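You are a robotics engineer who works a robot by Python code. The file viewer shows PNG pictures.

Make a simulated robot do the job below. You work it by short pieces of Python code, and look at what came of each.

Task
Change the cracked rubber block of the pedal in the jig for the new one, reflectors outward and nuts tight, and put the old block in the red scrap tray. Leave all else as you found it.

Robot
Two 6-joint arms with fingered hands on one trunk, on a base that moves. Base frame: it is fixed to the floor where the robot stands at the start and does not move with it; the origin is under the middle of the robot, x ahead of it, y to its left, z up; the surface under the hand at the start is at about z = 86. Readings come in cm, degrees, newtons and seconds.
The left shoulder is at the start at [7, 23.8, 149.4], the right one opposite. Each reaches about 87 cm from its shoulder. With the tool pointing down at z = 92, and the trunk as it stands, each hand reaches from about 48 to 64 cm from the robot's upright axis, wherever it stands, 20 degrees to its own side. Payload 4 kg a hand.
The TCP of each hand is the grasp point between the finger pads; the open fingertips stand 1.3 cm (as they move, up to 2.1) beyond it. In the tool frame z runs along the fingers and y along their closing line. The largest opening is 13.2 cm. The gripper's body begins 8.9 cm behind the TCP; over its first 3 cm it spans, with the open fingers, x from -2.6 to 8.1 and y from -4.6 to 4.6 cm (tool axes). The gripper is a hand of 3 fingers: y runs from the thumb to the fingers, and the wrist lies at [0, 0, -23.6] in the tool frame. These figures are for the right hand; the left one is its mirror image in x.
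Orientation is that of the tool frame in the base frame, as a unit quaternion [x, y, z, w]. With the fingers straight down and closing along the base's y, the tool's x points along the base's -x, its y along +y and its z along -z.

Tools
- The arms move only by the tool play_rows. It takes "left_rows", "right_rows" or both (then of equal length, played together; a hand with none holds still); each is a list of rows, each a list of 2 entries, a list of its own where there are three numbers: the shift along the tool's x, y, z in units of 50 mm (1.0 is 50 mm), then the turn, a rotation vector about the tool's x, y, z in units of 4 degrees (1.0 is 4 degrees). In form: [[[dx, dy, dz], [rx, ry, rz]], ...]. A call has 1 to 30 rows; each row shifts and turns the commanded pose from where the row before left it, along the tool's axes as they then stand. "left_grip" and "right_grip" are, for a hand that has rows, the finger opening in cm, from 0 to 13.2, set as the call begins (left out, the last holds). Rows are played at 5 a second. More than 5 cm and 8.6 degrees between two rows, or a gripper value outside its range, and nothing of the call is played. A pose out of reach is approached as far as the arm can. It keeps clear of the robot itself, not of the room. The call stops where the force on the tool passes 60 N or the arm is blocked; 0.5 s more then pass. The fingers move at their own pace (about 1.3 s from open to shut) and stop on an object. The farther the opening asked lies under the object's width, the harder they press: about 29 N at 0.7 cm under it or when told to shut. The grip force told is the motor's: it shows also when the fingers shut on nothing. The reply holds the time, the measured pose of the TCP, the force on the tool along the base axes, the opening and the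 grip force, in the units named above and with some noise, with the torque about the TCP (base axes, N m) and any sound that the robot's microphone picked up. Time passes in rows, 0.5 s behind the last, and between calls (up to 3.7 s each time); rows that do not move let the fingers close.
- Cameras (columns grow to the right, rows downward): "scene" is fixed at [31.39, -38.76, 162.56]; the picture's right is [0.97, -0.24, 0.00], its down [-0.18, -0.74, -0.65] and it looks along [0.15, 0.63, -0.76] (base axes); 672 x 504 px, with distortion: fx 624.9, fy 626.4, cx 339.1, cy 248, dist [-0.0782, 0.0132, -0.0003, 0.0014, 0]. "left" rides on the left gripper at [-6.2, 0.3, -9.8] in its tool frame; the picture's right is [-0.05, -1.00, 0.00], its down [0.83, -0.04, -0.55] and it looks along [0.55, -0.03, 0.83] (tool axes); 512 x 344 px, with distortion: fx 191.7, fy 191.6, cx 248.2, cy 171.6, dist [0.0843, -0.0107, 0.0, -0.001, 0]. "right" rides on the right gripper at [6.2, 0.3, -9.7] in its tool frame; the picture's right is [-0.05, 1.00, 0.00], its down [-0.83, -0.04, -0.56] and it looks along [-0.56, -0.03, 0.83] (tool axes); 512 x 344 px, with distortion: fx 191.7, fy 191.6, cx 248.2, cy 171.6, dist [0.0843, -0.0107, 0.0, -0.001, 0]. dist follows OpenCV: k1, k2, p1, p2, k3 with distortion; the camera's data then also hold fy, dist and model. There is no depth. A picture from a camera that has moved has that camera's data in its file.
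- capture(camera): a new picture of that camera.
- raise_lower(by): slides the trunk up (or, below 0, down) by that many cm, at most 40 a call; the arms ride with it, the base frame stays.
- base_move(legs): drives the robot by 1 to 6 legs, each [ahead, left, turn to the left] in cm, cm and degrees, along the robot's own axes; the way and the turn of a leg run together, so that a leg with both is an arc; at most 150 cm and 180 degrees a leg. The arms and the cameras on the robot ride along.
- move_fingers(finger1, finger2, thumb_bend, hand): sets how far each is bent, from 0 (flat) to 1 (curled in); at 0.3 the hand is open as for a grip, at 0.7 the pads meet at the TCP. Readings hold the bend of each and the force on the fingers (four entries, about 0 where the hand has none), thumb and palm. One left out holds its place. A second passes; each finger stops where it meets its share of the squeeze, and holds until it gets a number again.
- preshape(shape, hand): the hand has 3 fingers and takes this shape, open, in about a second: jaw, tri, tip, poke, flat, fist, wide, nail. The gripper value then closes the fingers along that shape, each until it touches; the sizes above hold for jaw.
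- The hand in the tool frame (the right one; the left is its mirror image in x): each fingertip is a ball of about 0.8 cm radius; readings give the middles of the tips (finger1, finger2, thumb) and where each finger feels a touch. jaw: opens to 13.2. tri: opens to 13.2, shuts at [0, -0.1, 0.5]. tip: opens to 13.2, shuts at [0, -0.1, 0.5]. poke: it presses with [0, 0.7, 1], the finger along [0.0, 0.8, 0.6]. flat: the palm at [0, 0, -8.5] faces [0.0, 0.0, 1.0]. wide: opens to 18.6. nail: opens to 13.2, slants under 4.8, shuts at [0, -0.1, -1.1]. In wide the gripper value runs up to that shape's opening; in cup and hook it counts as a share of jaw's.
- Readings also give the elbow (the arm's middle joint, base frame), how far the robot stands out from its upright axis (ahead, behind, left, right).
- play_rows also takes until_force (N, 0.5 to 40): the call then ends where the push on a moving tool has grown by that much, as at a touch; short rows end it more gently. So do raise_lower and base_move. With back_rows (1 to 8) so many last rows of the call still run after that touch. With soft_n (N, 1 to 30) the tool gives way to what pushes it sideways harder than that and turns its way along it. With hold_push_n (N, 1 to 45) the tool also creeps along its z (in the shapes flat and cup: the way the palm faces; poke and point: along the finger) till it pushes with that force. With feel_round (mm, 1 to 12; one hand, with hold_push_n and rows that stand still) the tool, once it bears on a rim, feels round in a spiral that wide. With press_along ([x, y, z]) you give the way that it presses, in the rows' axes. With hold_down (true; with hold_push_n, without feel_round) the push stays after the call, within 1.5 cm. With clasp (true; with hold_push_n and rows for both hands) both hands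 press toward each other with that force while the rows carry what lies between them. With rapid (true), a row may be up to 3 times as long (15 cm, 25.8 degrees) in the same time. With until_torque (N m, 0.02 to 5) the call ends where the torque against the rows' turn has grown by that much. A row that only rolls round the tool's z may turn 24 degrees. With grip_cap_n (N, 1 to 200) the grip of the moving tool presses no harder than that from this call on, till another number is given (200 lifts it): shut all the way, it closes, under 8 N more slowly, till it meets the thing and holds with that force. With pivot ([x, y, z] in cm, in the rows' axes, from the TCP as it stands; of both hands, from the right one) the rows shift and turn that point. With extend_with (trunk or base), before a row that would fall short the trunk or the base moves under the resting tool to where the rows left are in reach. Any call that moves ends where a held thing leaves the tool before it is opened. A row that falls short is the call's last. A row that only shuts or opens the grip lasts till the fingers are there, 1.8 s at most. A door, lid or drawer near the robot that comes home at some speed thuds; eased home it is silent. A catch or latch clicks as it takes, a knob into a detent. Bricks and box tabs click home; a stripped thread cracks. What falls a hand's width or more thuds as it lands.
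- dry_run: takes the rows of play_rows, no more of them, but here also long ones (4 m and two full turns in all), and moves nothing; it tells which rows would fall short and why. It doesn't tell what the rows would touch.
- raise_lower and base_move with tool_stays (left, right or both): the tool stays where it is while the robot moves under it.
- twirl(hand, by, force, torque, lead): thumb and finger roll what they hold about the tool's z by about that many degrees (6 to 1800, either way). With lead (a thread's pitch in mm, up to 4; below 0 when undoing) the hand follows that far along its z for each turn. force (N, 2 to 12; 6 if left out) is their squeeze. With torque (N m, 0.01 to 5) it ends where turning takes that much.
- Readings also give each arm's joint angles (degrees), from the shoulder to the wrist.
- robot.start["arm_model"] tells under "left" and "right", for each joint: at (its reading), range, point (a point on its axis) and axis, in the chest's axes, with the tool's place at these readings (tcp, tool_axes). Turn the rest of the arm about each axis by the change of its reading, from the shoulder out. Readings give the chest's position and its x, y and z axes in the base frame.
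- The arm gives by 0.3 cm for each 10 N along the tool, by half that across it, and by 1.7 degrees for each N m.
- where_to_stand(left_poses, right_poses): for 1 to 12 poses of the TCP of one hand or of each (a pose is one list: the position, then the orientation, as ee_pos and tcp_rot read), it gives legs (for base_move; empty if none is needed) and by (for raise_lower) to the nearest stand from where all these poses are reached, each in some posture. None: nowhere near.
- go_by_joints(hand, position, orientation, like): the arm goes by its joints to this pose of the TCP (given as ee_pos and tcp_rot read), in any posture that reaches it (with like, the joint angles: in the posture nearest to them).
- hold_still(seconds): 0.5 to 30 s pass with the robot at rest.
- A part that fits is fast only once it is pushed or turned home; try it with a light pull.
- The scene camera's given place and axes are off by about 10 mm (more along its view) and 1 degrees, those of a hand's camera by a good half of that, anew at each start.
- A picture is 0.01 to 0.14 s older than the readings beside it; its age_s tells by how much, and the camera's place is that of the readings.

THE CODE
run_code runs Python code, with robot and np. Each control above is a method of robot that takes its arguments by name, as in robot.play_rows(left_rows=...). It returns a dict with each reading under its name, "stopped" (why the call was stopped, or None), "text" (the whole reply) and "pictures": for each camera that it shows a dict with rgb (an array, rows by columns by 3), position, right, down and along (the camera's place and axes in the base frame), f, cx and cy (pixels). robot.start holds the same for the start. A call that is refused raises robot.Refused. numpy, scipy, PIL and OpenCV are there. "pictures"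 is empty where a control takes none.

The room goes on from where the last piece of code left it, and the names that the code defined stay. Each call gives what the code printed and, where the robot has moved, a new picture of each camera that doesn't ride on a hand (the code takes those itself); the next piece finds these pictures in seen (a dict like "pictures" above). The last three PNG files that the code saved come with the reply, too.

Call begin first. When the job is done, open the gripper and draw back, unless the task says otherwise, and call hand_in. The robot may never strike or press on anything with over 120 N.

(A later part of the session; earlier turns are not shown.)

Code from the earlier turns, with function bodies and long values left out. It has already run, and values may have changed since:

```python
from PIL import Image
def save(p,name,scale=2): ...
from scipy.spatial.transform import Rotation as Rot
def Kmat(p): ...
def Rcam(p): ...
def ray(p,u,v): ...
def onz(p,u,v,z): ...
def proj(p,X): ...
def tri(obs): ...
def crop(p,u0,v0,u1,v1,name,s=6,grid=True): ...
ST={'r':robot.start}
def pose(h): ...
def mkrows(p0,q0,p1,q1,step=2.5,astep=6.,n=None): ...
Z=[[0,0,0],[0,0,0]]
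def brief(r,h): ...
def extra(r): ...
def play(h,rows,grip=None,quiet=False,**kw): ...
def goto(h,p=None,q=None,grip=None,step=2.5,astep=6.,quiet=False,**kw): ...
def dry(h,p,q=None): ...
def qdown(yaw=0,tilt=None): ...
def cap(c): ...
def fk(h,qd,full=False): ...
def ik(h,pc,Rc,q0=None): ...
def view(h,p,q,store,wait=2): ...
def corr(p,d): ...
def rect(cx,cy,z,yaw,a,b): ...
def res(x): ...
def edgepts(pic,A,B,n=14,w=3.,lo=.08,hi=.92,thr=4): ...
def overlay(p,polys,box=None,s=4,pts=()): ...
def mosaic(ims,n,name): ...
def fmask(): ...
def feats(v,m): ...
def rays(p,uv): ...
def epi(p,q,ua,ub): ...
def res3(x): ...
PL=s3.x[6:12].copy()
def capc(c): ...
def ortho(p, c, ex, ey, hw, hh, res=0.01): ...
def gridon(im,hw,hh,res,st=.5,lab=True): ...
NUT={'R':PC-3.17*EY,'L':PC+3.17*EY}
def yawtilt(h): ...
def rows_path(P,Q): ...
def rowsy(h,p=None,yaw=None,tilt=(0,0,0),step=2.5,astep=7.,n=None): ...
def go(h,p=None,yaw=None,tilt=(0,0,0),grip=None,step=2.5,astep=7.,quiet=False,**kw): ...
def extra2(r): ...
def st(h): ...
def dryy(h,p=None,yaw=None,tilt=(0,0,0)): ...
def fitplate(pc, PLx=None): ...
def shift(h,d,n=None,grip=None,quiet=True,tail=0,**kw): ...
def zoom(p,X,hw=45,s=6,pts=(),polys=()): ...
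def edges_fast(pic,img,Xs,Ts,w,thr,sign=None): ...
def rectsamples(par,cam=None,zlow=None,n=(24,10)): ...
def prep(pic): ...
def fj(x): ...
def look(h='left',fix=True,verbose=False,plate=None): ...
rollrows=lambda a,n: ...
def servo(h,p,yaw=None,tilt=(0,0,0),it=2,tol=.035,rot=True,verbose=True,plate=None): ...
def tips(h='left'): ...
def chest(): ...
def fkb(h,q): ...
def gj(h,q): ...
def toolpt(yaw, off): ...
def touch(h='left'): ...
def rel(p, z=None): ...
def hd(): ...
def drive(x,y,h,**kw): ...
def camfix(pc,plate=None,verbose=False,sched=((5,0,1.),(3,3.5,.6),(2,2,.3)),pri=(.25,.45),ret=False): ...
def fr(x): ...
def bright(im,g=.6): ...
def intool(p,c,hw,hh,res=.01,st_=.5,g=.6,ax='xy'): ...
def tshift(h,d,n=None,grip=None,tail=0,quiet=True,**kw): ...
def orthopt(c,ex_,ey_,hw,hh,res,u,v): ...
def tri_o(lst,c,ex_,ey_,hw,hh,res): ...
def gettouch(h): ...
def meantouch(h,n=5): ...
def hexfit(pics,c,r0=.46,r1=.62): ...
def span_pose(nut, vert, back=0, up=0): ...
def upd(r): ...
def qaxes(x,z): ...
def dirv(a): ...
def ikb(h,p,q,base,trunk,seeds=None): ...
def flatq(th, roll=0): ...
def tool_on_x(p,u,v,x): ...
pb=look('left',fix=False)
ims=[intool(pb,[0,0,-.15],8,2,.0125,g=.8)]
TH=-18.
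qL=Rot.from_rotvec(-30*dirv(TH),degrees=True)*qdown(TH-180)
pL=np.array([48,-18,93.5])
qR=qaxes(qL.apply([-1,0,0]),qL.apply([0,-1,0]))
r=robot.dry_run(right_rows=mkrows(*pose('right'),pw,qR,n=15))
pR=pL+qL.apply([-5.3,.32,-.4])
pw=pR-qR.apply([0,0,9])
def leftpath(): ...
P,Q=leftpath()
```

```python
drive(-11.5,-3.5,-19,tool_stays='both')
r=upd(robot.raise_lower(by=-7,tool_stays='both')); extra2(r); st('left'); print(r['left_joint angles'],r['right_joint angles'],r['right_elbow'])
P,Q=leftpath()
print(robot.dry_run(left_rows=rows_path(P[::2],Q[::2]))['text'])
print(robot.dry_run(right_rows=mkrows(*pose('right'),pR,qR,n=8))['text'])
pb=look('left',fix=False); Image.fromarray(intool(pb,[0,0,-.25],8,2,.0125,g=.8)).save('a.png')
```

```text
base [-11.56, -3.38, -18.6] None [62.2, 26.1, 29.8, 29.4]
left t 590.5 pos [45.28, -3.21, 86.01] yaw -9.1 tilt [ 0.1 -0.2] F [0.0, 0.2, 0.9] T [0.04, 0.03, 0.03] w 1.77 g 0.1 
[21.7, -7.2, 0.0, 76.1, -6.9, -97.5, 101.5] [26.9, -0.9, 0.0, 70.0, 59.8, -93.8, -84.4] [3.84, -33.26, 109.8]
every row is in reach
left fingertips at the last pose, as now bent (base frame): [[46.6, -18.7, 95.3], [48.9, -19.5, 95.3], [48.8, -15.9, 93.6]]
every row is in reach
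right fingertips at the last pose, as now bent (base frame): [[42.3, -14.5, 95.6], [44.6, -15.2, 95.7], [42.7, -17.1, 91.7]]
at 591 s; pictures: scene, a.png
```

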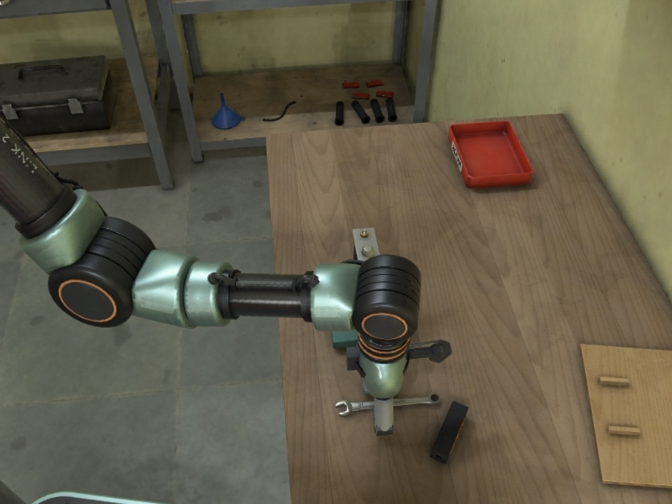

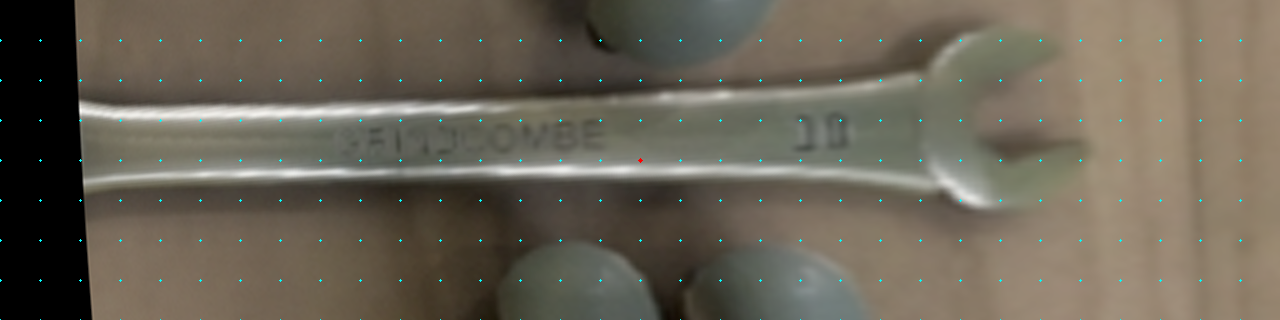

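```python
play('left',[[[.35/5,-.2/5,0],[0,0,-1/4]]],quiet=True)
r=tshift('left',[0,0,.8],n=8,until_force=2.5); st('left'); touch('left')
r=play('left',[Z]*10,0.0,grip_cap_n=6,hold_push_n=3,quiet=True); T=meantouch('left',2); tips('left')
ims=[]
for k in range(3):
    tshift('left',[0,0,-.25],n=2,tail=3); T=meantouch('left',2); tips('left')
    pb=look('left',fix=False); ims.append(intool(pb,[0,0,-.55],8,1.6,.0125,g=.8))
mosaic(ims,1,'a.png')
```

```text
left t 592.6 pos [44.92, -3.49, 85.64] yaw -8.0 tilt [ 0.2 -0.1] F [0.3, 0.0, -0.2] T [0.01, -0.02, 0.0] w 1.78 g 0.1 stopped in row 5 (left hand): the force on the tool changed by as much as was asked; the commanded pose now lies on the row's line, as far along as the tool got
   touch [[-1.17, 0.4, -0.73], [1.26, 0.56, -0.63], [0.06, -0.68, -0.72]] ff [1.5, 3.8, 0.0, 0.0, 4.8, 0.1] w 0.71 F [-0.4   0.6   3.27]
   tips [[-1.13, 0.96, -1.11], [1.15, 1.05, -1.1], [-0.06, -1.31, -1.2]] ff [1.5, 3.8, 0.0, 0.0, 4.8, 0.1] w 0.71 g 4.9 F [-0.41, 0.47, 3.65] T [-0.03, -0.03, 0.01]
   touch [[-1.22, 0.38, -0.64], [1.5, 0.46, -0.49], [0.12, -0.7, -0.48]] ff [2.2, 3.4, 0.0, 0.0, 5.2, 0.1] w 0.56 F [-0.03  0.04  0.41]
   tips [[-1.13, 0.96, -1.11], [1.15, 1.05, -1.1], [0.04, -1.26, -1.13]] ff [2.2, 3.4, 0.0, 0.0, 5.2, 0.1] w 0.56 g 6.0 F [-0.18, 0.18, 0.88] T [-0.01, -0.06, -0.03]
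   touch [[-1.24, 0.36, -0.56], [1.38, 0.52, -0.53], [0.26, -0.74, -0.38]] ff [2.4, 4.0, 0.0, 0.0, 6.7, 0.0] w 0.49 F [-0.34 -0.16 -0.02]
   tips [[-1.19, 0.98, -1.08], [1.1, 1.04, -1.1], [0.04, -1.26, -1.13]] ff [2.4, 4.0, 0.0, 0.0, 6.7, 0.0] w 0.49 g 6.3 F [-0.12, -0.12, 0.07] T [-0.03, -0.02, 0.02]
   touch [[-1.41, 0.43, -0.4], [1.06, 0.5, -0.54], [0.2, -0.74, -0.44]] ff [2.3, 3.2, 0.1, 0.0, 6.1, 0.0] w 0.48 F [-0.27 -0.14 -0.61]
   tips [[-1.16, 1.02, -1.04], [1.1, 1.04, -1.1], [0.02, -1.36, -1.15]] ff [2.3, 3.2, 0.1, 0.0, 6.1, 0.0] w 0.48 g 5.7 F [-0.37, -0.21, -0.61] T [0.03, 0.0, 0.05]
at 603 s; pictures: scene, a.png
```

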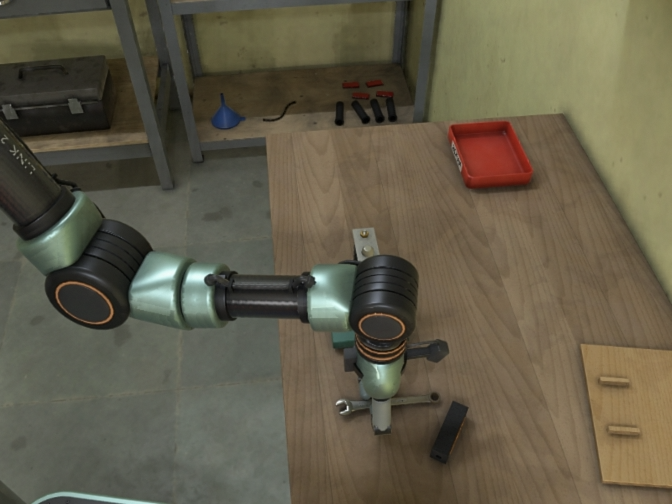

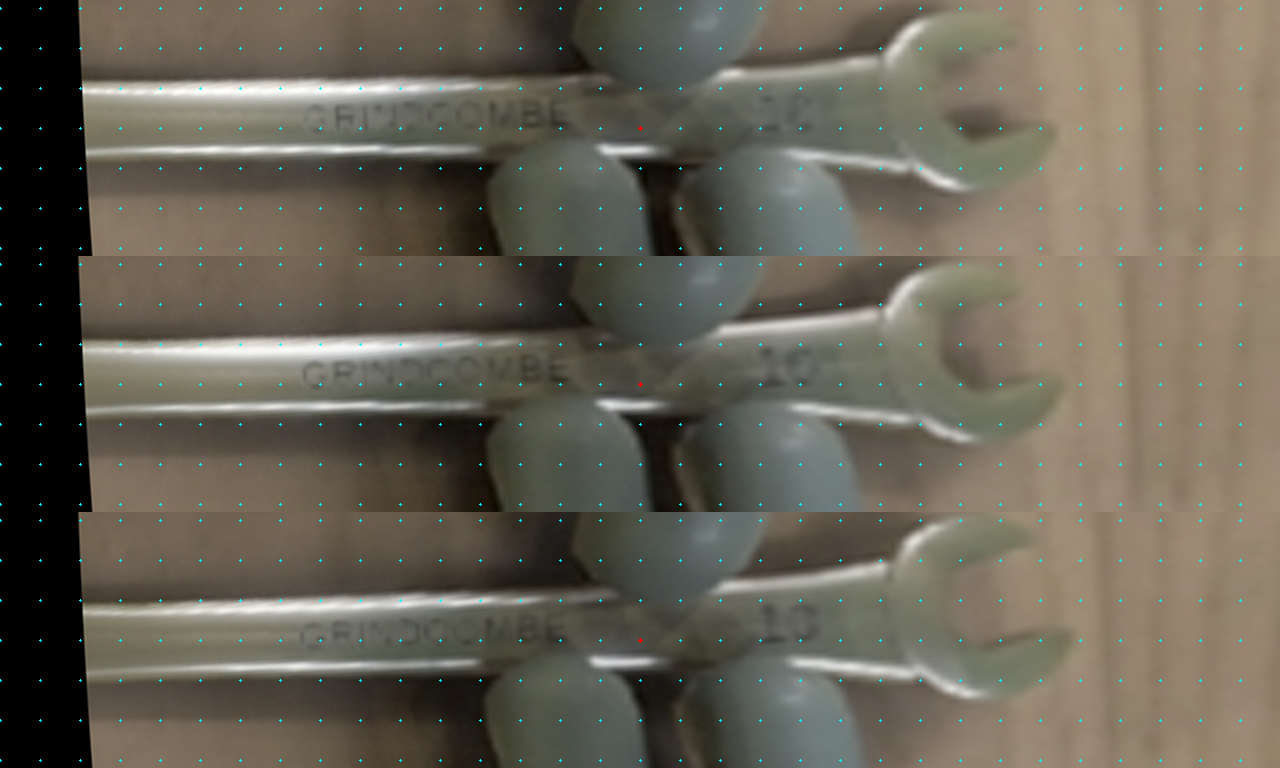

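```python
ims=[]
tshift('left',[0,0,-1.0],n=4,tail=3)
for k in range(3):
    T=meantouch('left',2)
    pb=look('left',fix=False); ims.append(intool(pb,[0,0,-.55],8,1.6,.0125,g=.8))
    if k<2: upd(robot.hold_still(seconds=7))
mosaic(ims,1,'a.png')
pr=look('right',fix=False); save(pr,'b.png')
```

```text
touch [[-1.56, 0.42, -0.3], [1.42, 0.49, -0.52], [0.49, -0.69, -0.22]] ff [1.8, 3.1, 0.0, 0.0, 4.8, 0.0] w 0.48 F [ 0.09  0.07 -0.65]
   touch [[-1.51, 0.41, -0.28], [1.5, 0.48, -0.43], [0.48, -0.7, -0.27]] ff [2.0, 2.8, 0.0, 0.1, 4.7, 0.0] w 0.5 F [ 0.17  0.17 -0.28]
   touch [[-1.56, 0.39, -0.26], [1.53, 0.52, -0.38], [0.46, -0.72, -0.3]] ff [1.8, 2.9, 0.0, 0.0, 4.7, 0.0] w 0.5 F [-0.2  -0.04 -0.69]
at 621 s; pictures: scene, a.png, b.png
```

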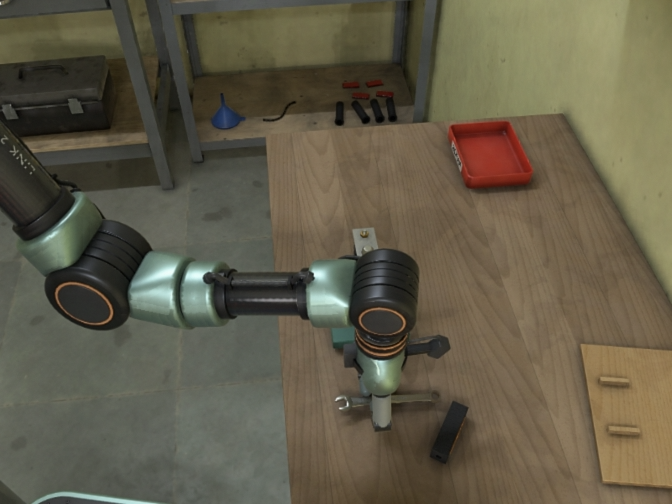

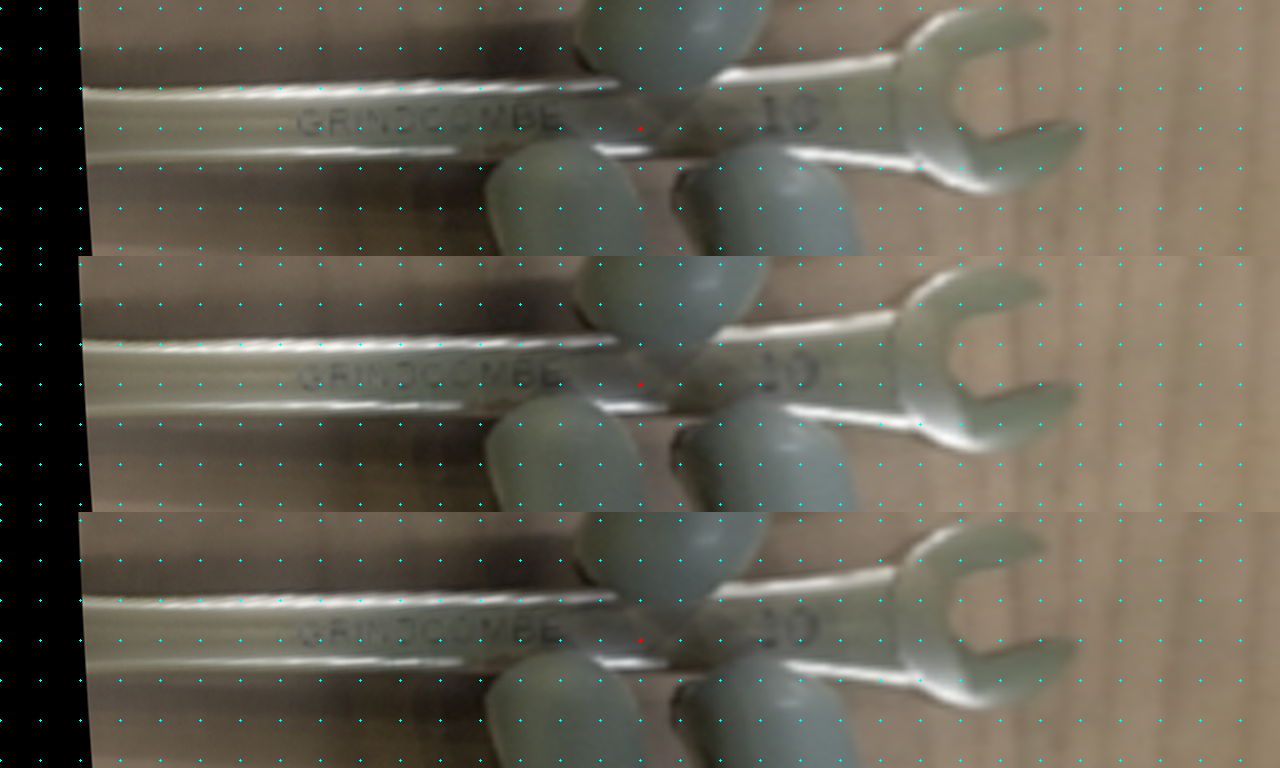

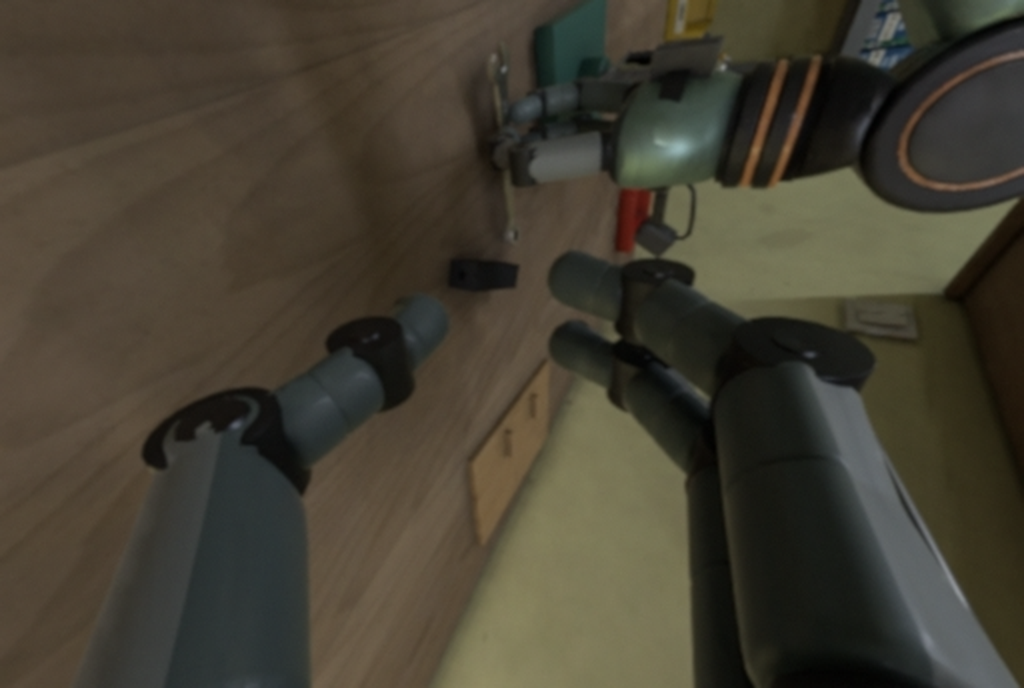

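```python
P,Q=leftpath()
P=[p+[0,0,.4*(0<i<len(P)-6)] for i,p in enumerate(P)]
rows=rows_path(P,Q)
r=play('left',rows[:28],quiet=True); extra2(r); T=gettouch('left'); print(T)
if not r['stopped']: r=play('left',rows[28:],quiet=True); extra2(r)
brief(r,'left'); touch('left')
pl=look('left',fix=False); pr=look('right',fix=False)
Image.fromarray(intool(pl,[0,0,-.2],8,2,.0125,g=.8)).save('a.png')
c_=pr['q'].inv().apply(pl['tcp']+pl['q'].apply([-5.3,-.1,.1])-pr['tcp']); print('expected in right tool',c_)
q=pr['q']; Image.fromarray(gridon(bright(ortho(pr,pr['tcp']+q.apply([0,0,c_[2]]),q.apply([-1,0,0]),q.apply([0,1,0]),11,4,.02),.7),11,4,.02,st=1)).save('b.png')
```

```text
[[-1.54, 0.37, -0.3], [1.44, 0.5, -0.36], [0.5, -0.81, -0.19]]
left t 630.3 pos [48.0, -18.08, 93.5] rot [0.953, -0.155, -0.041, 0.258] F [1.3, -1.1, -0.1] T [0.0, -0.04, 0.05] w 0.43 g 5.9 stopped None
    left_touch: [[-1.47, 0.42, -0.32], [1.52, 0.57, -0.45], [0.5, -0.71, -0.28]]
expected in right tool [-0.03 -0.59  9.51]
at 630 s; pictures: scene, a.png, b.png
```

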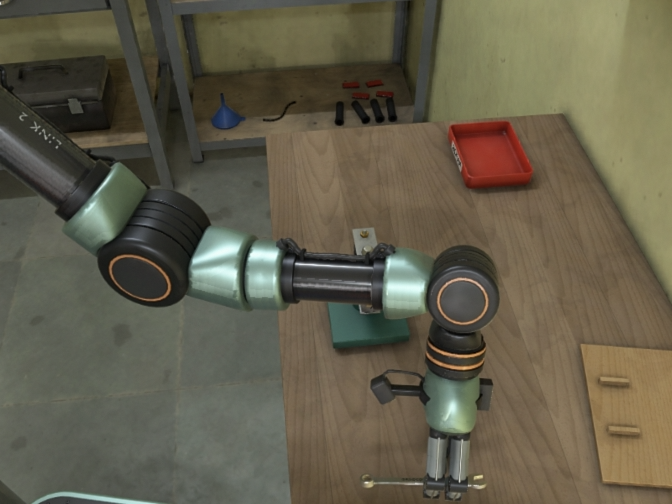

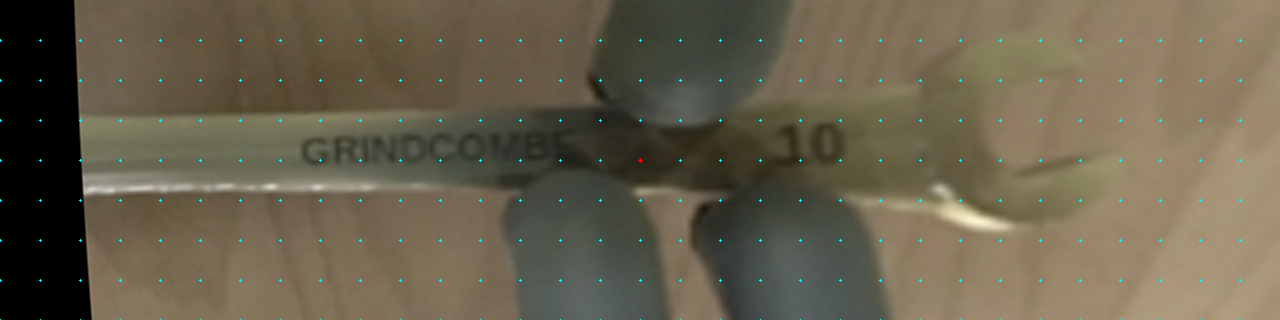

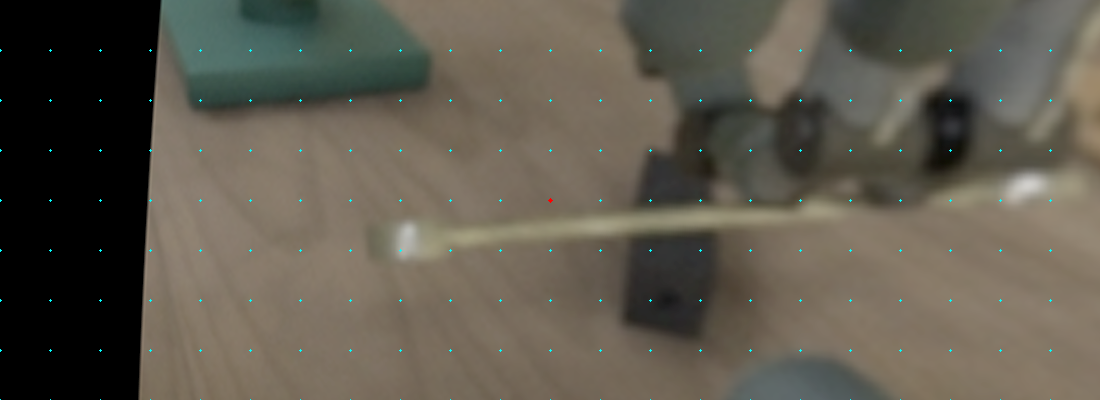

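```python
play('right',[[[.3/5,-.55/5,0],[0,0,-5/4]]],quiet=True)
r=tshift('right',[0,0,9.0],n=9,tail=1,until_force=2.5); brief(r,'right'); extra2(r); print(r['right_fingertips'])
pl=look('left',fix=False); pr=look('right',fix=False)
print('expected in right tool',pr['q'].inv().apply(pl['tcp']+pl['q'].apply([-5.6,-.1,.1])-pr['tcp']))
mosaic([intool(pl,[-4,0,.1],4,3,.0125,g=.8),intool(pl,[-4,0,-2.2],4,3,.0125,g=.8)],2,'a.png')
q=pr['q']; Image.fromarray(gridon(bright(ortho(pr,pr['tcp']+q.apply([-3,0,.47]),q.apply([-1,0,0]),q.apply([0,1,0]),8,3,.0125),.7),8,3,.0125,st=1)).save('b.png')
```

```text
right t 635.7 pos [42.7, -16.6, 93.56] rot [0.101, 0.859, 0.491, 0.1] F [0.4, -0.3, 0.0] T [0.0, -0.01, -0.02] w 3.01 g 0.1 stopped None
[[1.28, 2.27, 0.52], [-1.19, 2.31, 0.47], [-0.02, -2.44, 0.38]]
expected in right tool [-0.13  0.03  0.45]
at 636 s; pictures: scene, a.png, b.png
```

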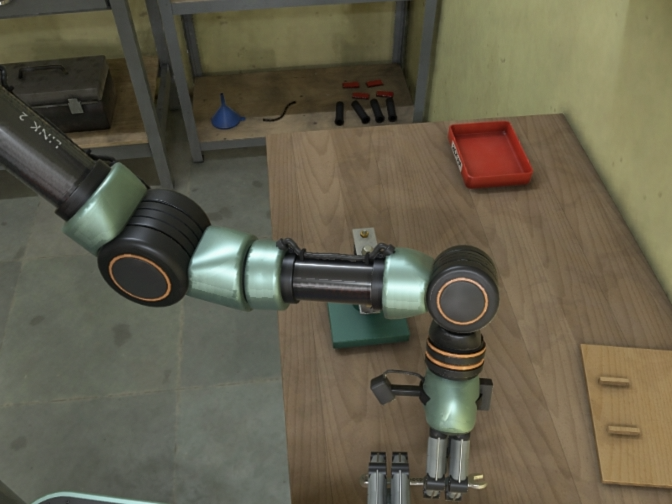

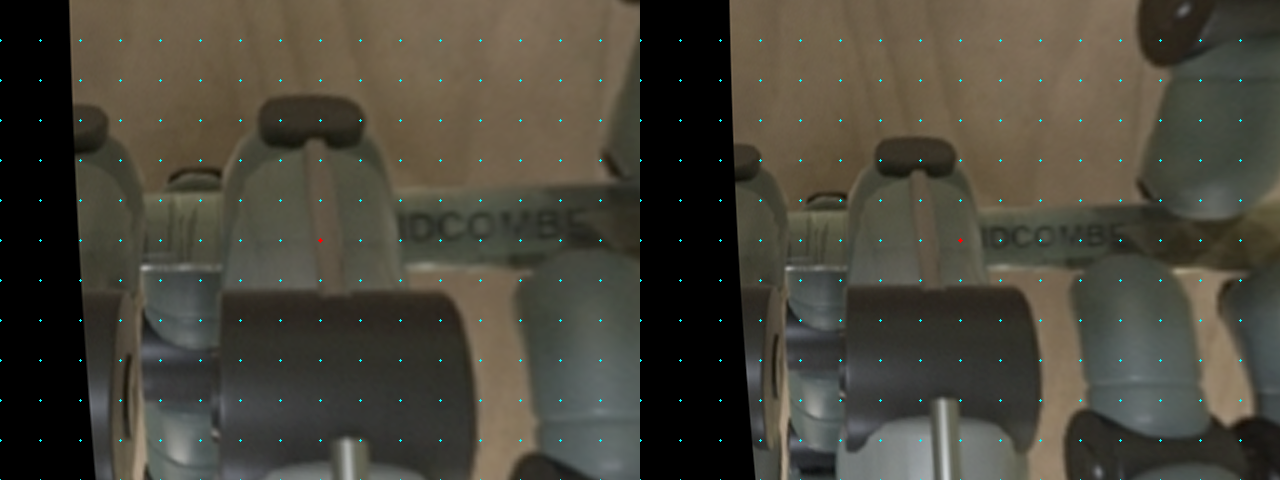

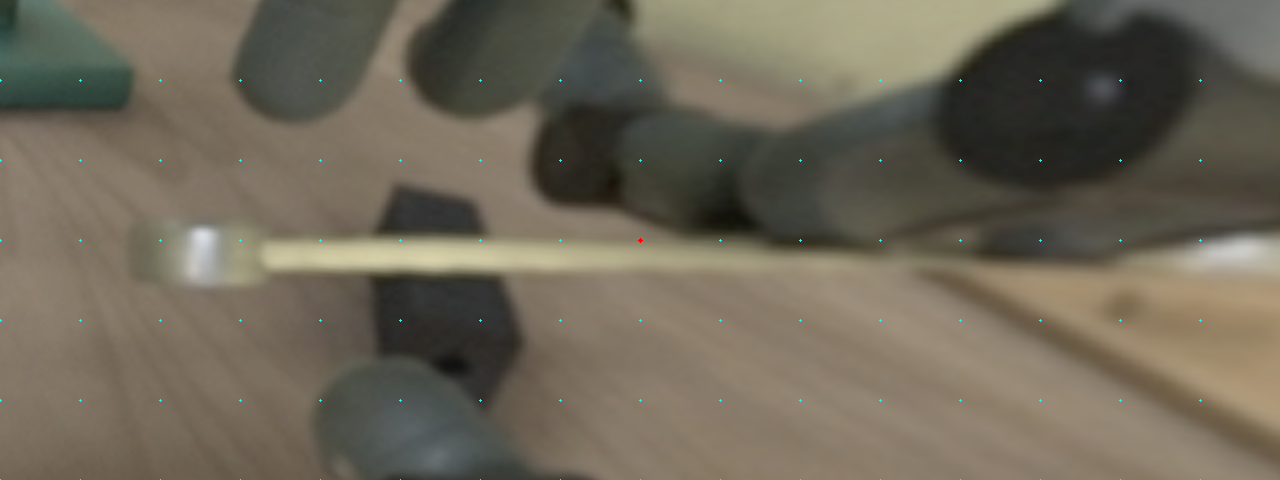

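```python
tshift('right',[-.25,-.14,0],n=1)
play('right',[Z]*4,1.0,quiet=True)
r=play('right',[Z]*8,0.0,grip_cap_n=4,quiet=True); T=meantouch('right',2); tips('right')
if not np.isnan(T).any():
    play('left',[Z]*4,2.2,quiet=True)
    tshift('left',[0,0,-2.5],n=3,tail=1)
    ims=[]
    for cp in (8,13,18):
        r=play('right',[Z]*4,0.0,grip_cap_n=cp,quiet=True); T=meantouch('right',3); tips('right')
        pr=look('right',fix=False); q=pr['q']
        ims.append(gridon(bright(ortho(pr,pr['tcp']+q.apply([-4,0,.47]),q.apply([-1,0,0]),q.apply([0,1,0]),8,2,.0125),.7),8,2,.0125,st=1))
    pl=look('left',fix=False); ims.append(intool(pl,[-1,0,2.4],8,2,.0125,g=.8))
    mosaic(ims,1,'a.png')
```

```text
touch [[1.21, 0.21, 0.49], [-1.16, 0.22, 0.52], [-0.02, -0.2, 0.38]] ff [2.5, 2.6, 0.0, 0.0, 5.3, 0.0] w 0.01 F [-0.22  0.36  0.04]
   tips [[1.28, 0.81, 0.55], [-1.23, 0.75, 0.49], [0.01, -0.8, 0.37]] ff [2.5, 2.6, 0.0, 0.0, 5.3, 0.0] w 0.01 g 3.8 F [-0.28, 0.41, 0.02] T [0.01, -0.02, 0.0]
   touch [[1.27, 0.24, 0.5], [-1.06, 0.19, 0.51], [-0.04, -0.23, 0.49]] ff [4.3, 4.0, 0.0, 0.0, 8.6, 0.1] w 0.01 F [ 0.06 -0.06  0.06]
   tips [[1.28, 0.81, 0.55], [-1.23, 0.75, 0.49], [0.01, -0.8, 0.37]] ff [4.3, 4.0, 0.0, 0.0, 8.6, 0.1] w 0.01 g 7.8 F [-0.07, 0.02, 0.28] T [0.02, 0.0, -0.01]
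   touch [[1.23, 0.21, 0.47], [-1.13, 0.2, 0.48], [0.02, -0.2, 0.5]] ff [6.7, 5.9, 0.0, 0.1, 13.1, 0.0] w 0.01 F [ 0.15 -0.21 -0.18]
   tips [[1.28, 0.81, 0.55], [-1.26, 0.72, 0.49], [0.01, -0.8, 0.37]] ff [6.7, 5.9, 0.0, 0.1, 13.1, 0.0] w 0.01 g 13.1 F [0.54, -0.23, 0.01] T [-0.01, 0.02, -0.02]
   touch [[1.18, 0.21, 0.5], [-1.09, 0.21, 0.49], [-0.01, -0.22, 0.38]] ff [8.9, 7.8, 0.0, 0.1, 17.3, 0.0] w 0.01 F [-0.08  0.14  0.11]
   tips [[1.17, 0.68, 0.45], [-1.26, 0.72, 0.49], [0.01, -0.8, 0.37]] ff [8.9, 7.8, 0.0, 0.1, 17.3, 0.0] w 0.01 g 18.0 F [0.02, 0.06, 0.07] T [0.01, 0.04, 0.01]
at 651 s; pictures: scene, a.png
```

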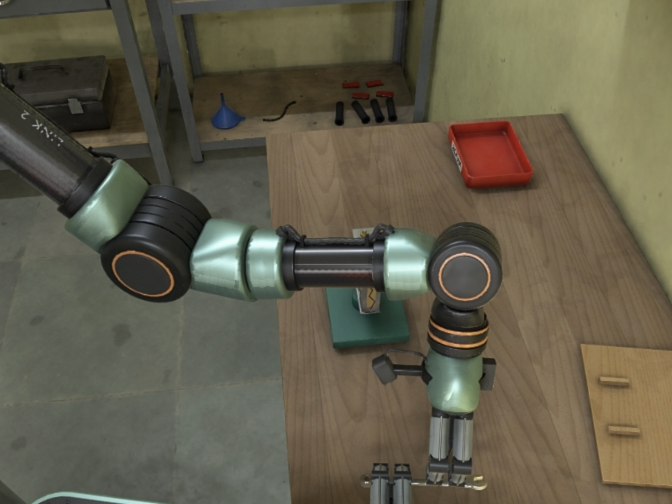

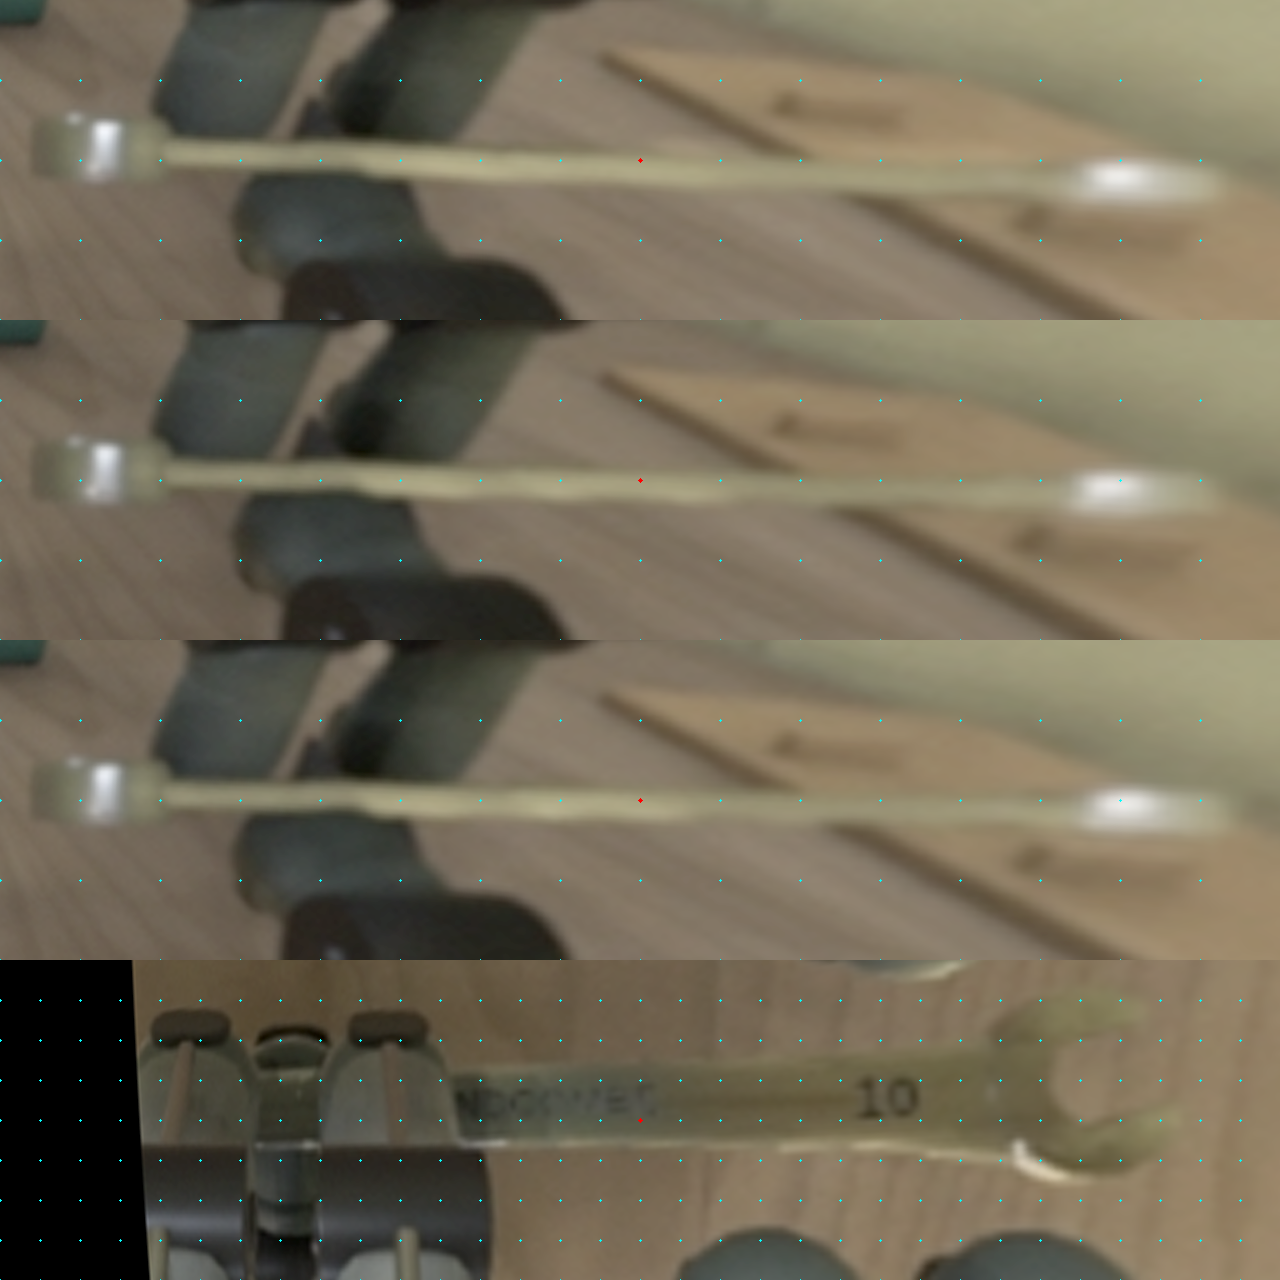

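```python
def sideview(hw=8,hh=1.5,cx=-4):
    pr=look('right',fix=False); q=pr['q']
    return gridon(bright(ortho(pr,pr['tcp']+q.apply([cx,0,.47]),q.apply([-1,0,0]),q.apply([0,1,0]),hw,hh,.0125),.7),hw,hh,.0125,st=1)
ims=[]
r=play('right',[Z]*4,0.0,grip_cap_n=28,quiet=True); T=meantouch('right',3); tips('right')
ims.append(intool(look('left',fix=False),[-1,0,2.4],8,1.6,.0125,g=.8))
upd(robot.hold_still(seconds=20)); T=meantouch('right',3)
ims.append(intool(look('left',fix=False),[-1,0,2.4],8,1.6,.0125,g=.8)); ims.append(sideview())
r=play('right',[Z]*4,0.0,grip_cap_n=16,quiet=True); T=meantouch('right',2); ims.append(sideview())
mosaic(ims,1,'a.png')
```

```text
touch [[1.21, 0.2, 0.51], [-1.1, 0.16, 0.49], [-0.02, -0.1, 0.42]] ff [13.7, 12.5, 0.0, 0.1, 26.6, 0.1] w 0.01 F [-0.02 -0.   -0.13]
   tips [[1.17, 0.68, 0.45], [-1.26, 0.72, 0.49], [0.01, -0.64, 0.41]] ff [13.7, 12.5, 0.0, 0.1, 26.6, 0.1] w 0.01 g 28.0 F [0.13, -0.04, -0.06] T [-0.04, 0.04, 0.0]
   touch [[1.23, 0.22, 0.36], [-1.12, 0.19, 0.4], [-0.03, -0.21, 0.39]] ff [14.6, 13.0, 0.0, 0.0, 27.9, 0.0] w 0.01 F [-0.08 -0.03 -0.07]
   touch [[1.21, 0.16, 0.4], [-1.03, 0.18, 0.53], [0.01, -0.13, 0.4]] ff [9.0, 8.1, 0.0, 0.1, 17.5, 0.1] w 0.01 F [-0.01  0.11 -0.13]
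at 677 s; pictures: scene, a.png
```

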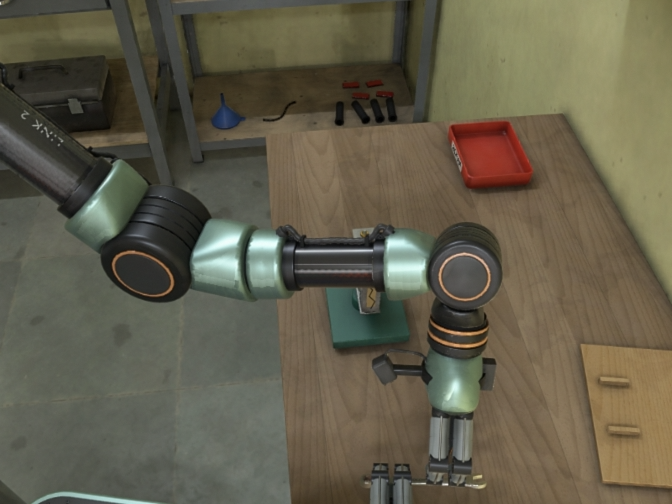

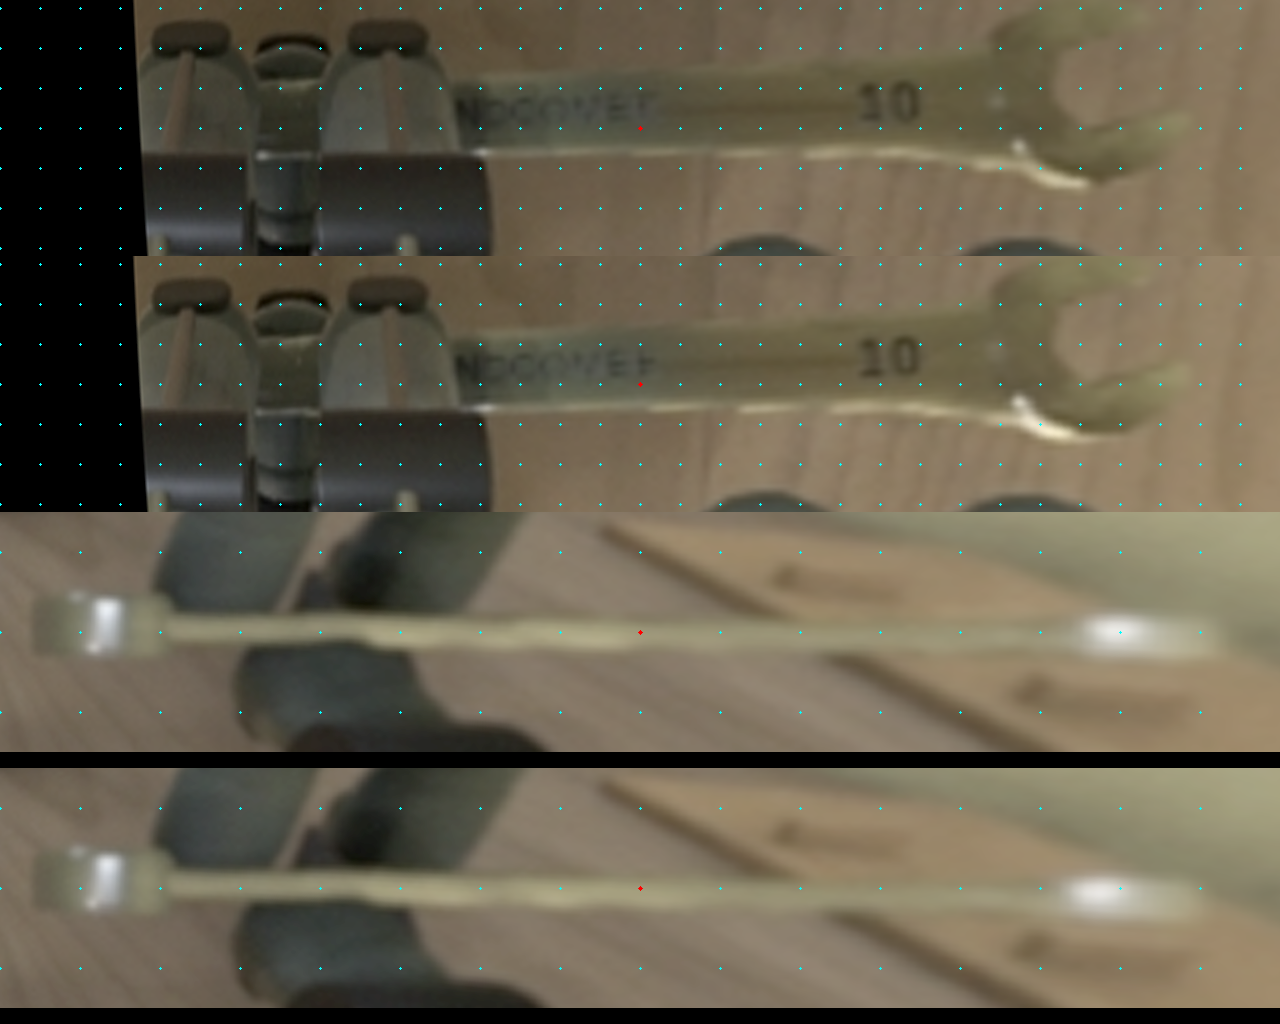

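```python
tshift('left',[0,0,-8],n=4)
qobs=qaxes([0,.707,-.707],[0,-.707,-.707])
goto('left',rel([61,9,108]),Rot.from_euler('z',hd(),degrees=True)*qobs,step=2,astep=6)
print(ST['r']['left_joint angles'])
pt=rel([47,-2,106])
print(robot.dry_run(right_rows=mkrows(*pose('right'),pt,flatq(hd()-15),n=12))['text'])
```

```text
left t 682.4 pos [49.04, -14.41, 108.06] rot [0.749, 0.541, -0.311, 0.222] F [0.2, -0.2, 0.1] T [0.01, 0.01, 0.03] w 2.11 g 0.0 stopped None
   >> left joints allow a turn about the tool's z of: [190.0, -150.0]
[41.2, 2.5, 0.0, 73.0, 49.6, -107.2, 17.3]
every row is in reach
right fingertips at the last pose, as now bent (base frame): [[31.5, -19.5, 106.7], [33.5, -20.8, 106.7], [32.6, -20.1, 105.1]]
at 682 s; pictures: scene
```

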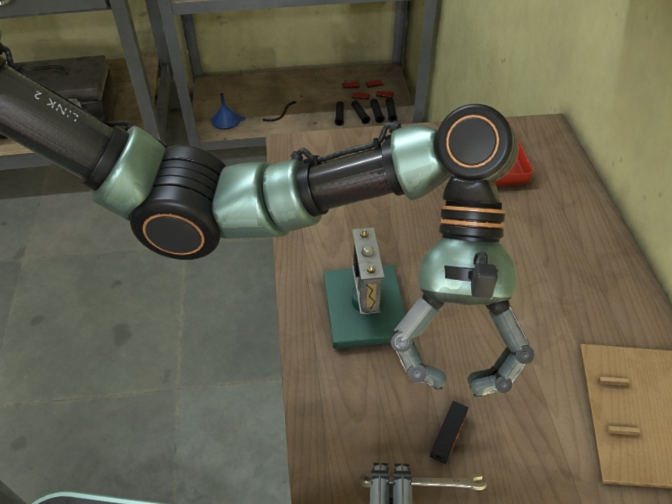

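```python
pt=rel([52,-3,107.5])
goto('right',pt,flatq(hd()-15),step=1.2,astep=3); touch('right')
r=upd(robot.base_move(legs=[[0,0,float(-hd())]])); extra2(r)
drive(-12,14,0); touch('right'); brief(ST['r'],'right'); brief(ST['r'],'left'); print(ST['r']['chest position'])
pl=look('left',fix=False); save(pl,'a.png'); pr=look('right',fix=False); save(pr,'b.png')
```

```text
right t 685.8 pos [36.57, -23.02, 107.42] rot [0.201, 0.678, 0.679, 0.201] F [-0.5, -0.5, -0.3] T [0.01, 0.01, -0.03] w 0.01 g 15.9 stopped None
   >> right joints allow a turn about the tool's z of: [250.0, -90.0]
    right_touch: [[1.29, 0.2, 0.49], [-1.1, 0.24, 0.49], [0.01, -0.2, 0.54]]
base [-11.9, 13.58, -0.3] None [67.7, 25.2, 31.8, 30.5]
    right_touch: [[1.19, 0.17, 0.47], [-1.04, 0.21, 0.51], [-0.02, -0.25, 0.38]]
right t 689.3 pos [39.88, 10.48, 107.58] rot [0.09, 0.701, 0.702, 0.091] F [0.0, 0.4, -0.7] T [-0.03, 0.02, 0.01] w 0.01 g 15.6 stopped None
left t 689.3 pos [48.91, 22.51, 107.91] rot [0.653, 0.654, -0.271, 0.27] F [-0.5, 0.1, 0.2] T [-0.01, -0.03, -0.05] w 2.11 g 0.0 stopped None
[-11.67, 13.79, 136.86]
at 689 s; pictures: scene, a.png, b.png
```

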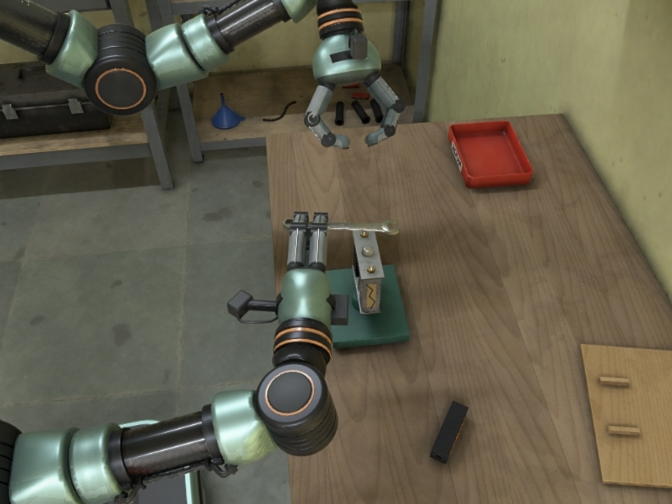

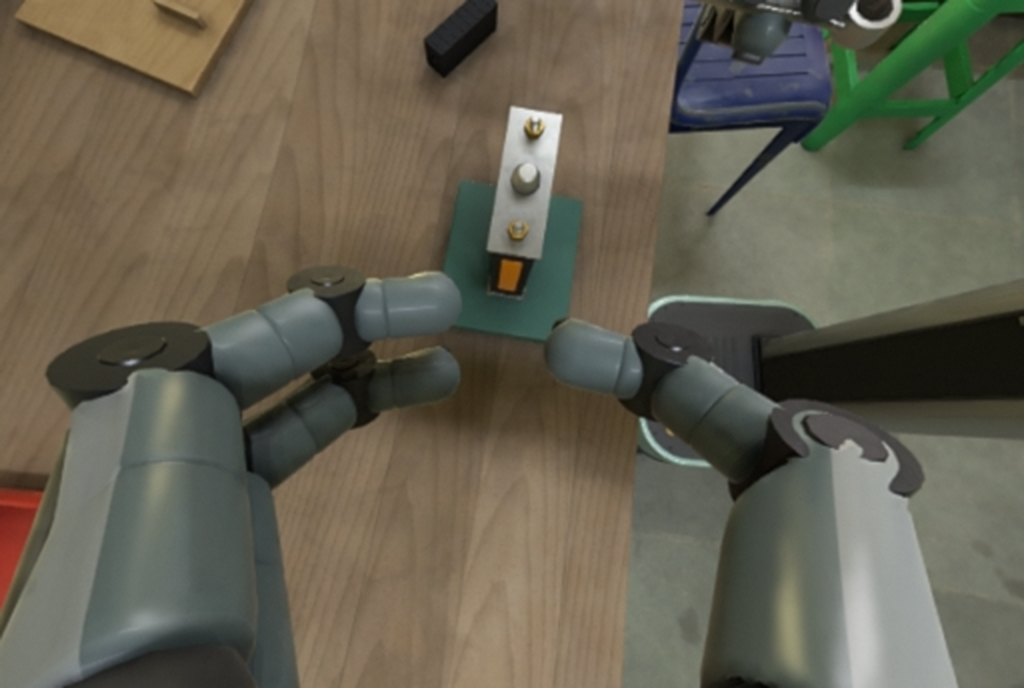

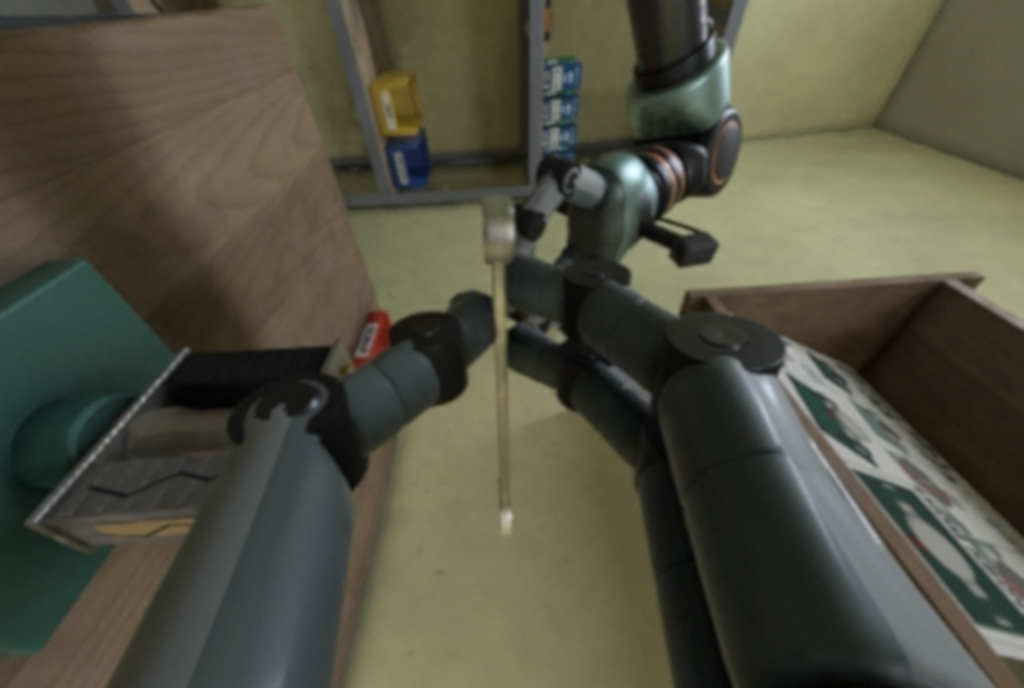

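```python
NUT['R']=NUT['R']+[.02,.03,0]; NUT['L']=NUT['L']+[.02,-.05,0]
JR=np.array([-9.9,0,.75]); JAN=[18.]
def spose(nut,vert,back=0,up=0):
    th=vert-JAN[0]; q=flatq(th); return nut+[0,0,.27+up]-back*dirv(vert)-q.apply(JR),q
p,q=spose(NUT['R'],-2.3,1.8,1.6)
goto('right',p+[0,0,3],q,step=1.2,astep=3); goto('right',p,q,step=1,until_force=3)
goto('left',[49.5,15,104.5],qobs,step=1.5); play('left',[Z],quiet=True)
def topview(c,hw=4,hh=2.5,res=.008,z=None,pl=None):
    pl=pl or look('left'); c=np.array(c,float)
    if z is not None: c[2]=z
    return gridon(bright(ortho(pl,c,[1,0,0],[0,1,0],hw,hh,res),.8),hw,hh,res),pl
im,pl=topview(NUT['R'],z=PL[2]+2.1); Image.fromarray(im).save('a.png'); save(pl,'b.png')
Image.fromarray(sideview(8,3,-7)).save('c.png')
```

```text
right t 690.8 pos [35.84, 11.41, 103.57] rot [0.125, 0.696, 0.697, 0.122] F [0.8, -0.3, 0.0] T [0.0, 0.02, 0.01] w 0.01 g 16.0 stopped None
   >> right joints allow a turn about the tool's z of: [250.0, -80.0]
right t 692.4 pos [35.88, 11.67, 100.61] rot [0.125, 0.695, 0.696, 0.128] F [0.2, -0.5, -1.2] T [-0.02, 0.03, 0.04] w 0.01 g 16.2 stopped None
   >> right joints allow a turn about the tool's z of: [260.0, -80.0]
left t 694.7 pos [49.38, 15.05, 104.43] rot [0.654, 0.654, -0.27, 0.268] F [0.6, 0.6, 0.3] T [0.01, 0.02, -0.03] w 2.11 g 0.1 stopped None
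   >> left joints allow a turn about the tool's z of: [180.0, -150.0]
at 695 s; pictures: scene, a.png, b.png, c.png
```

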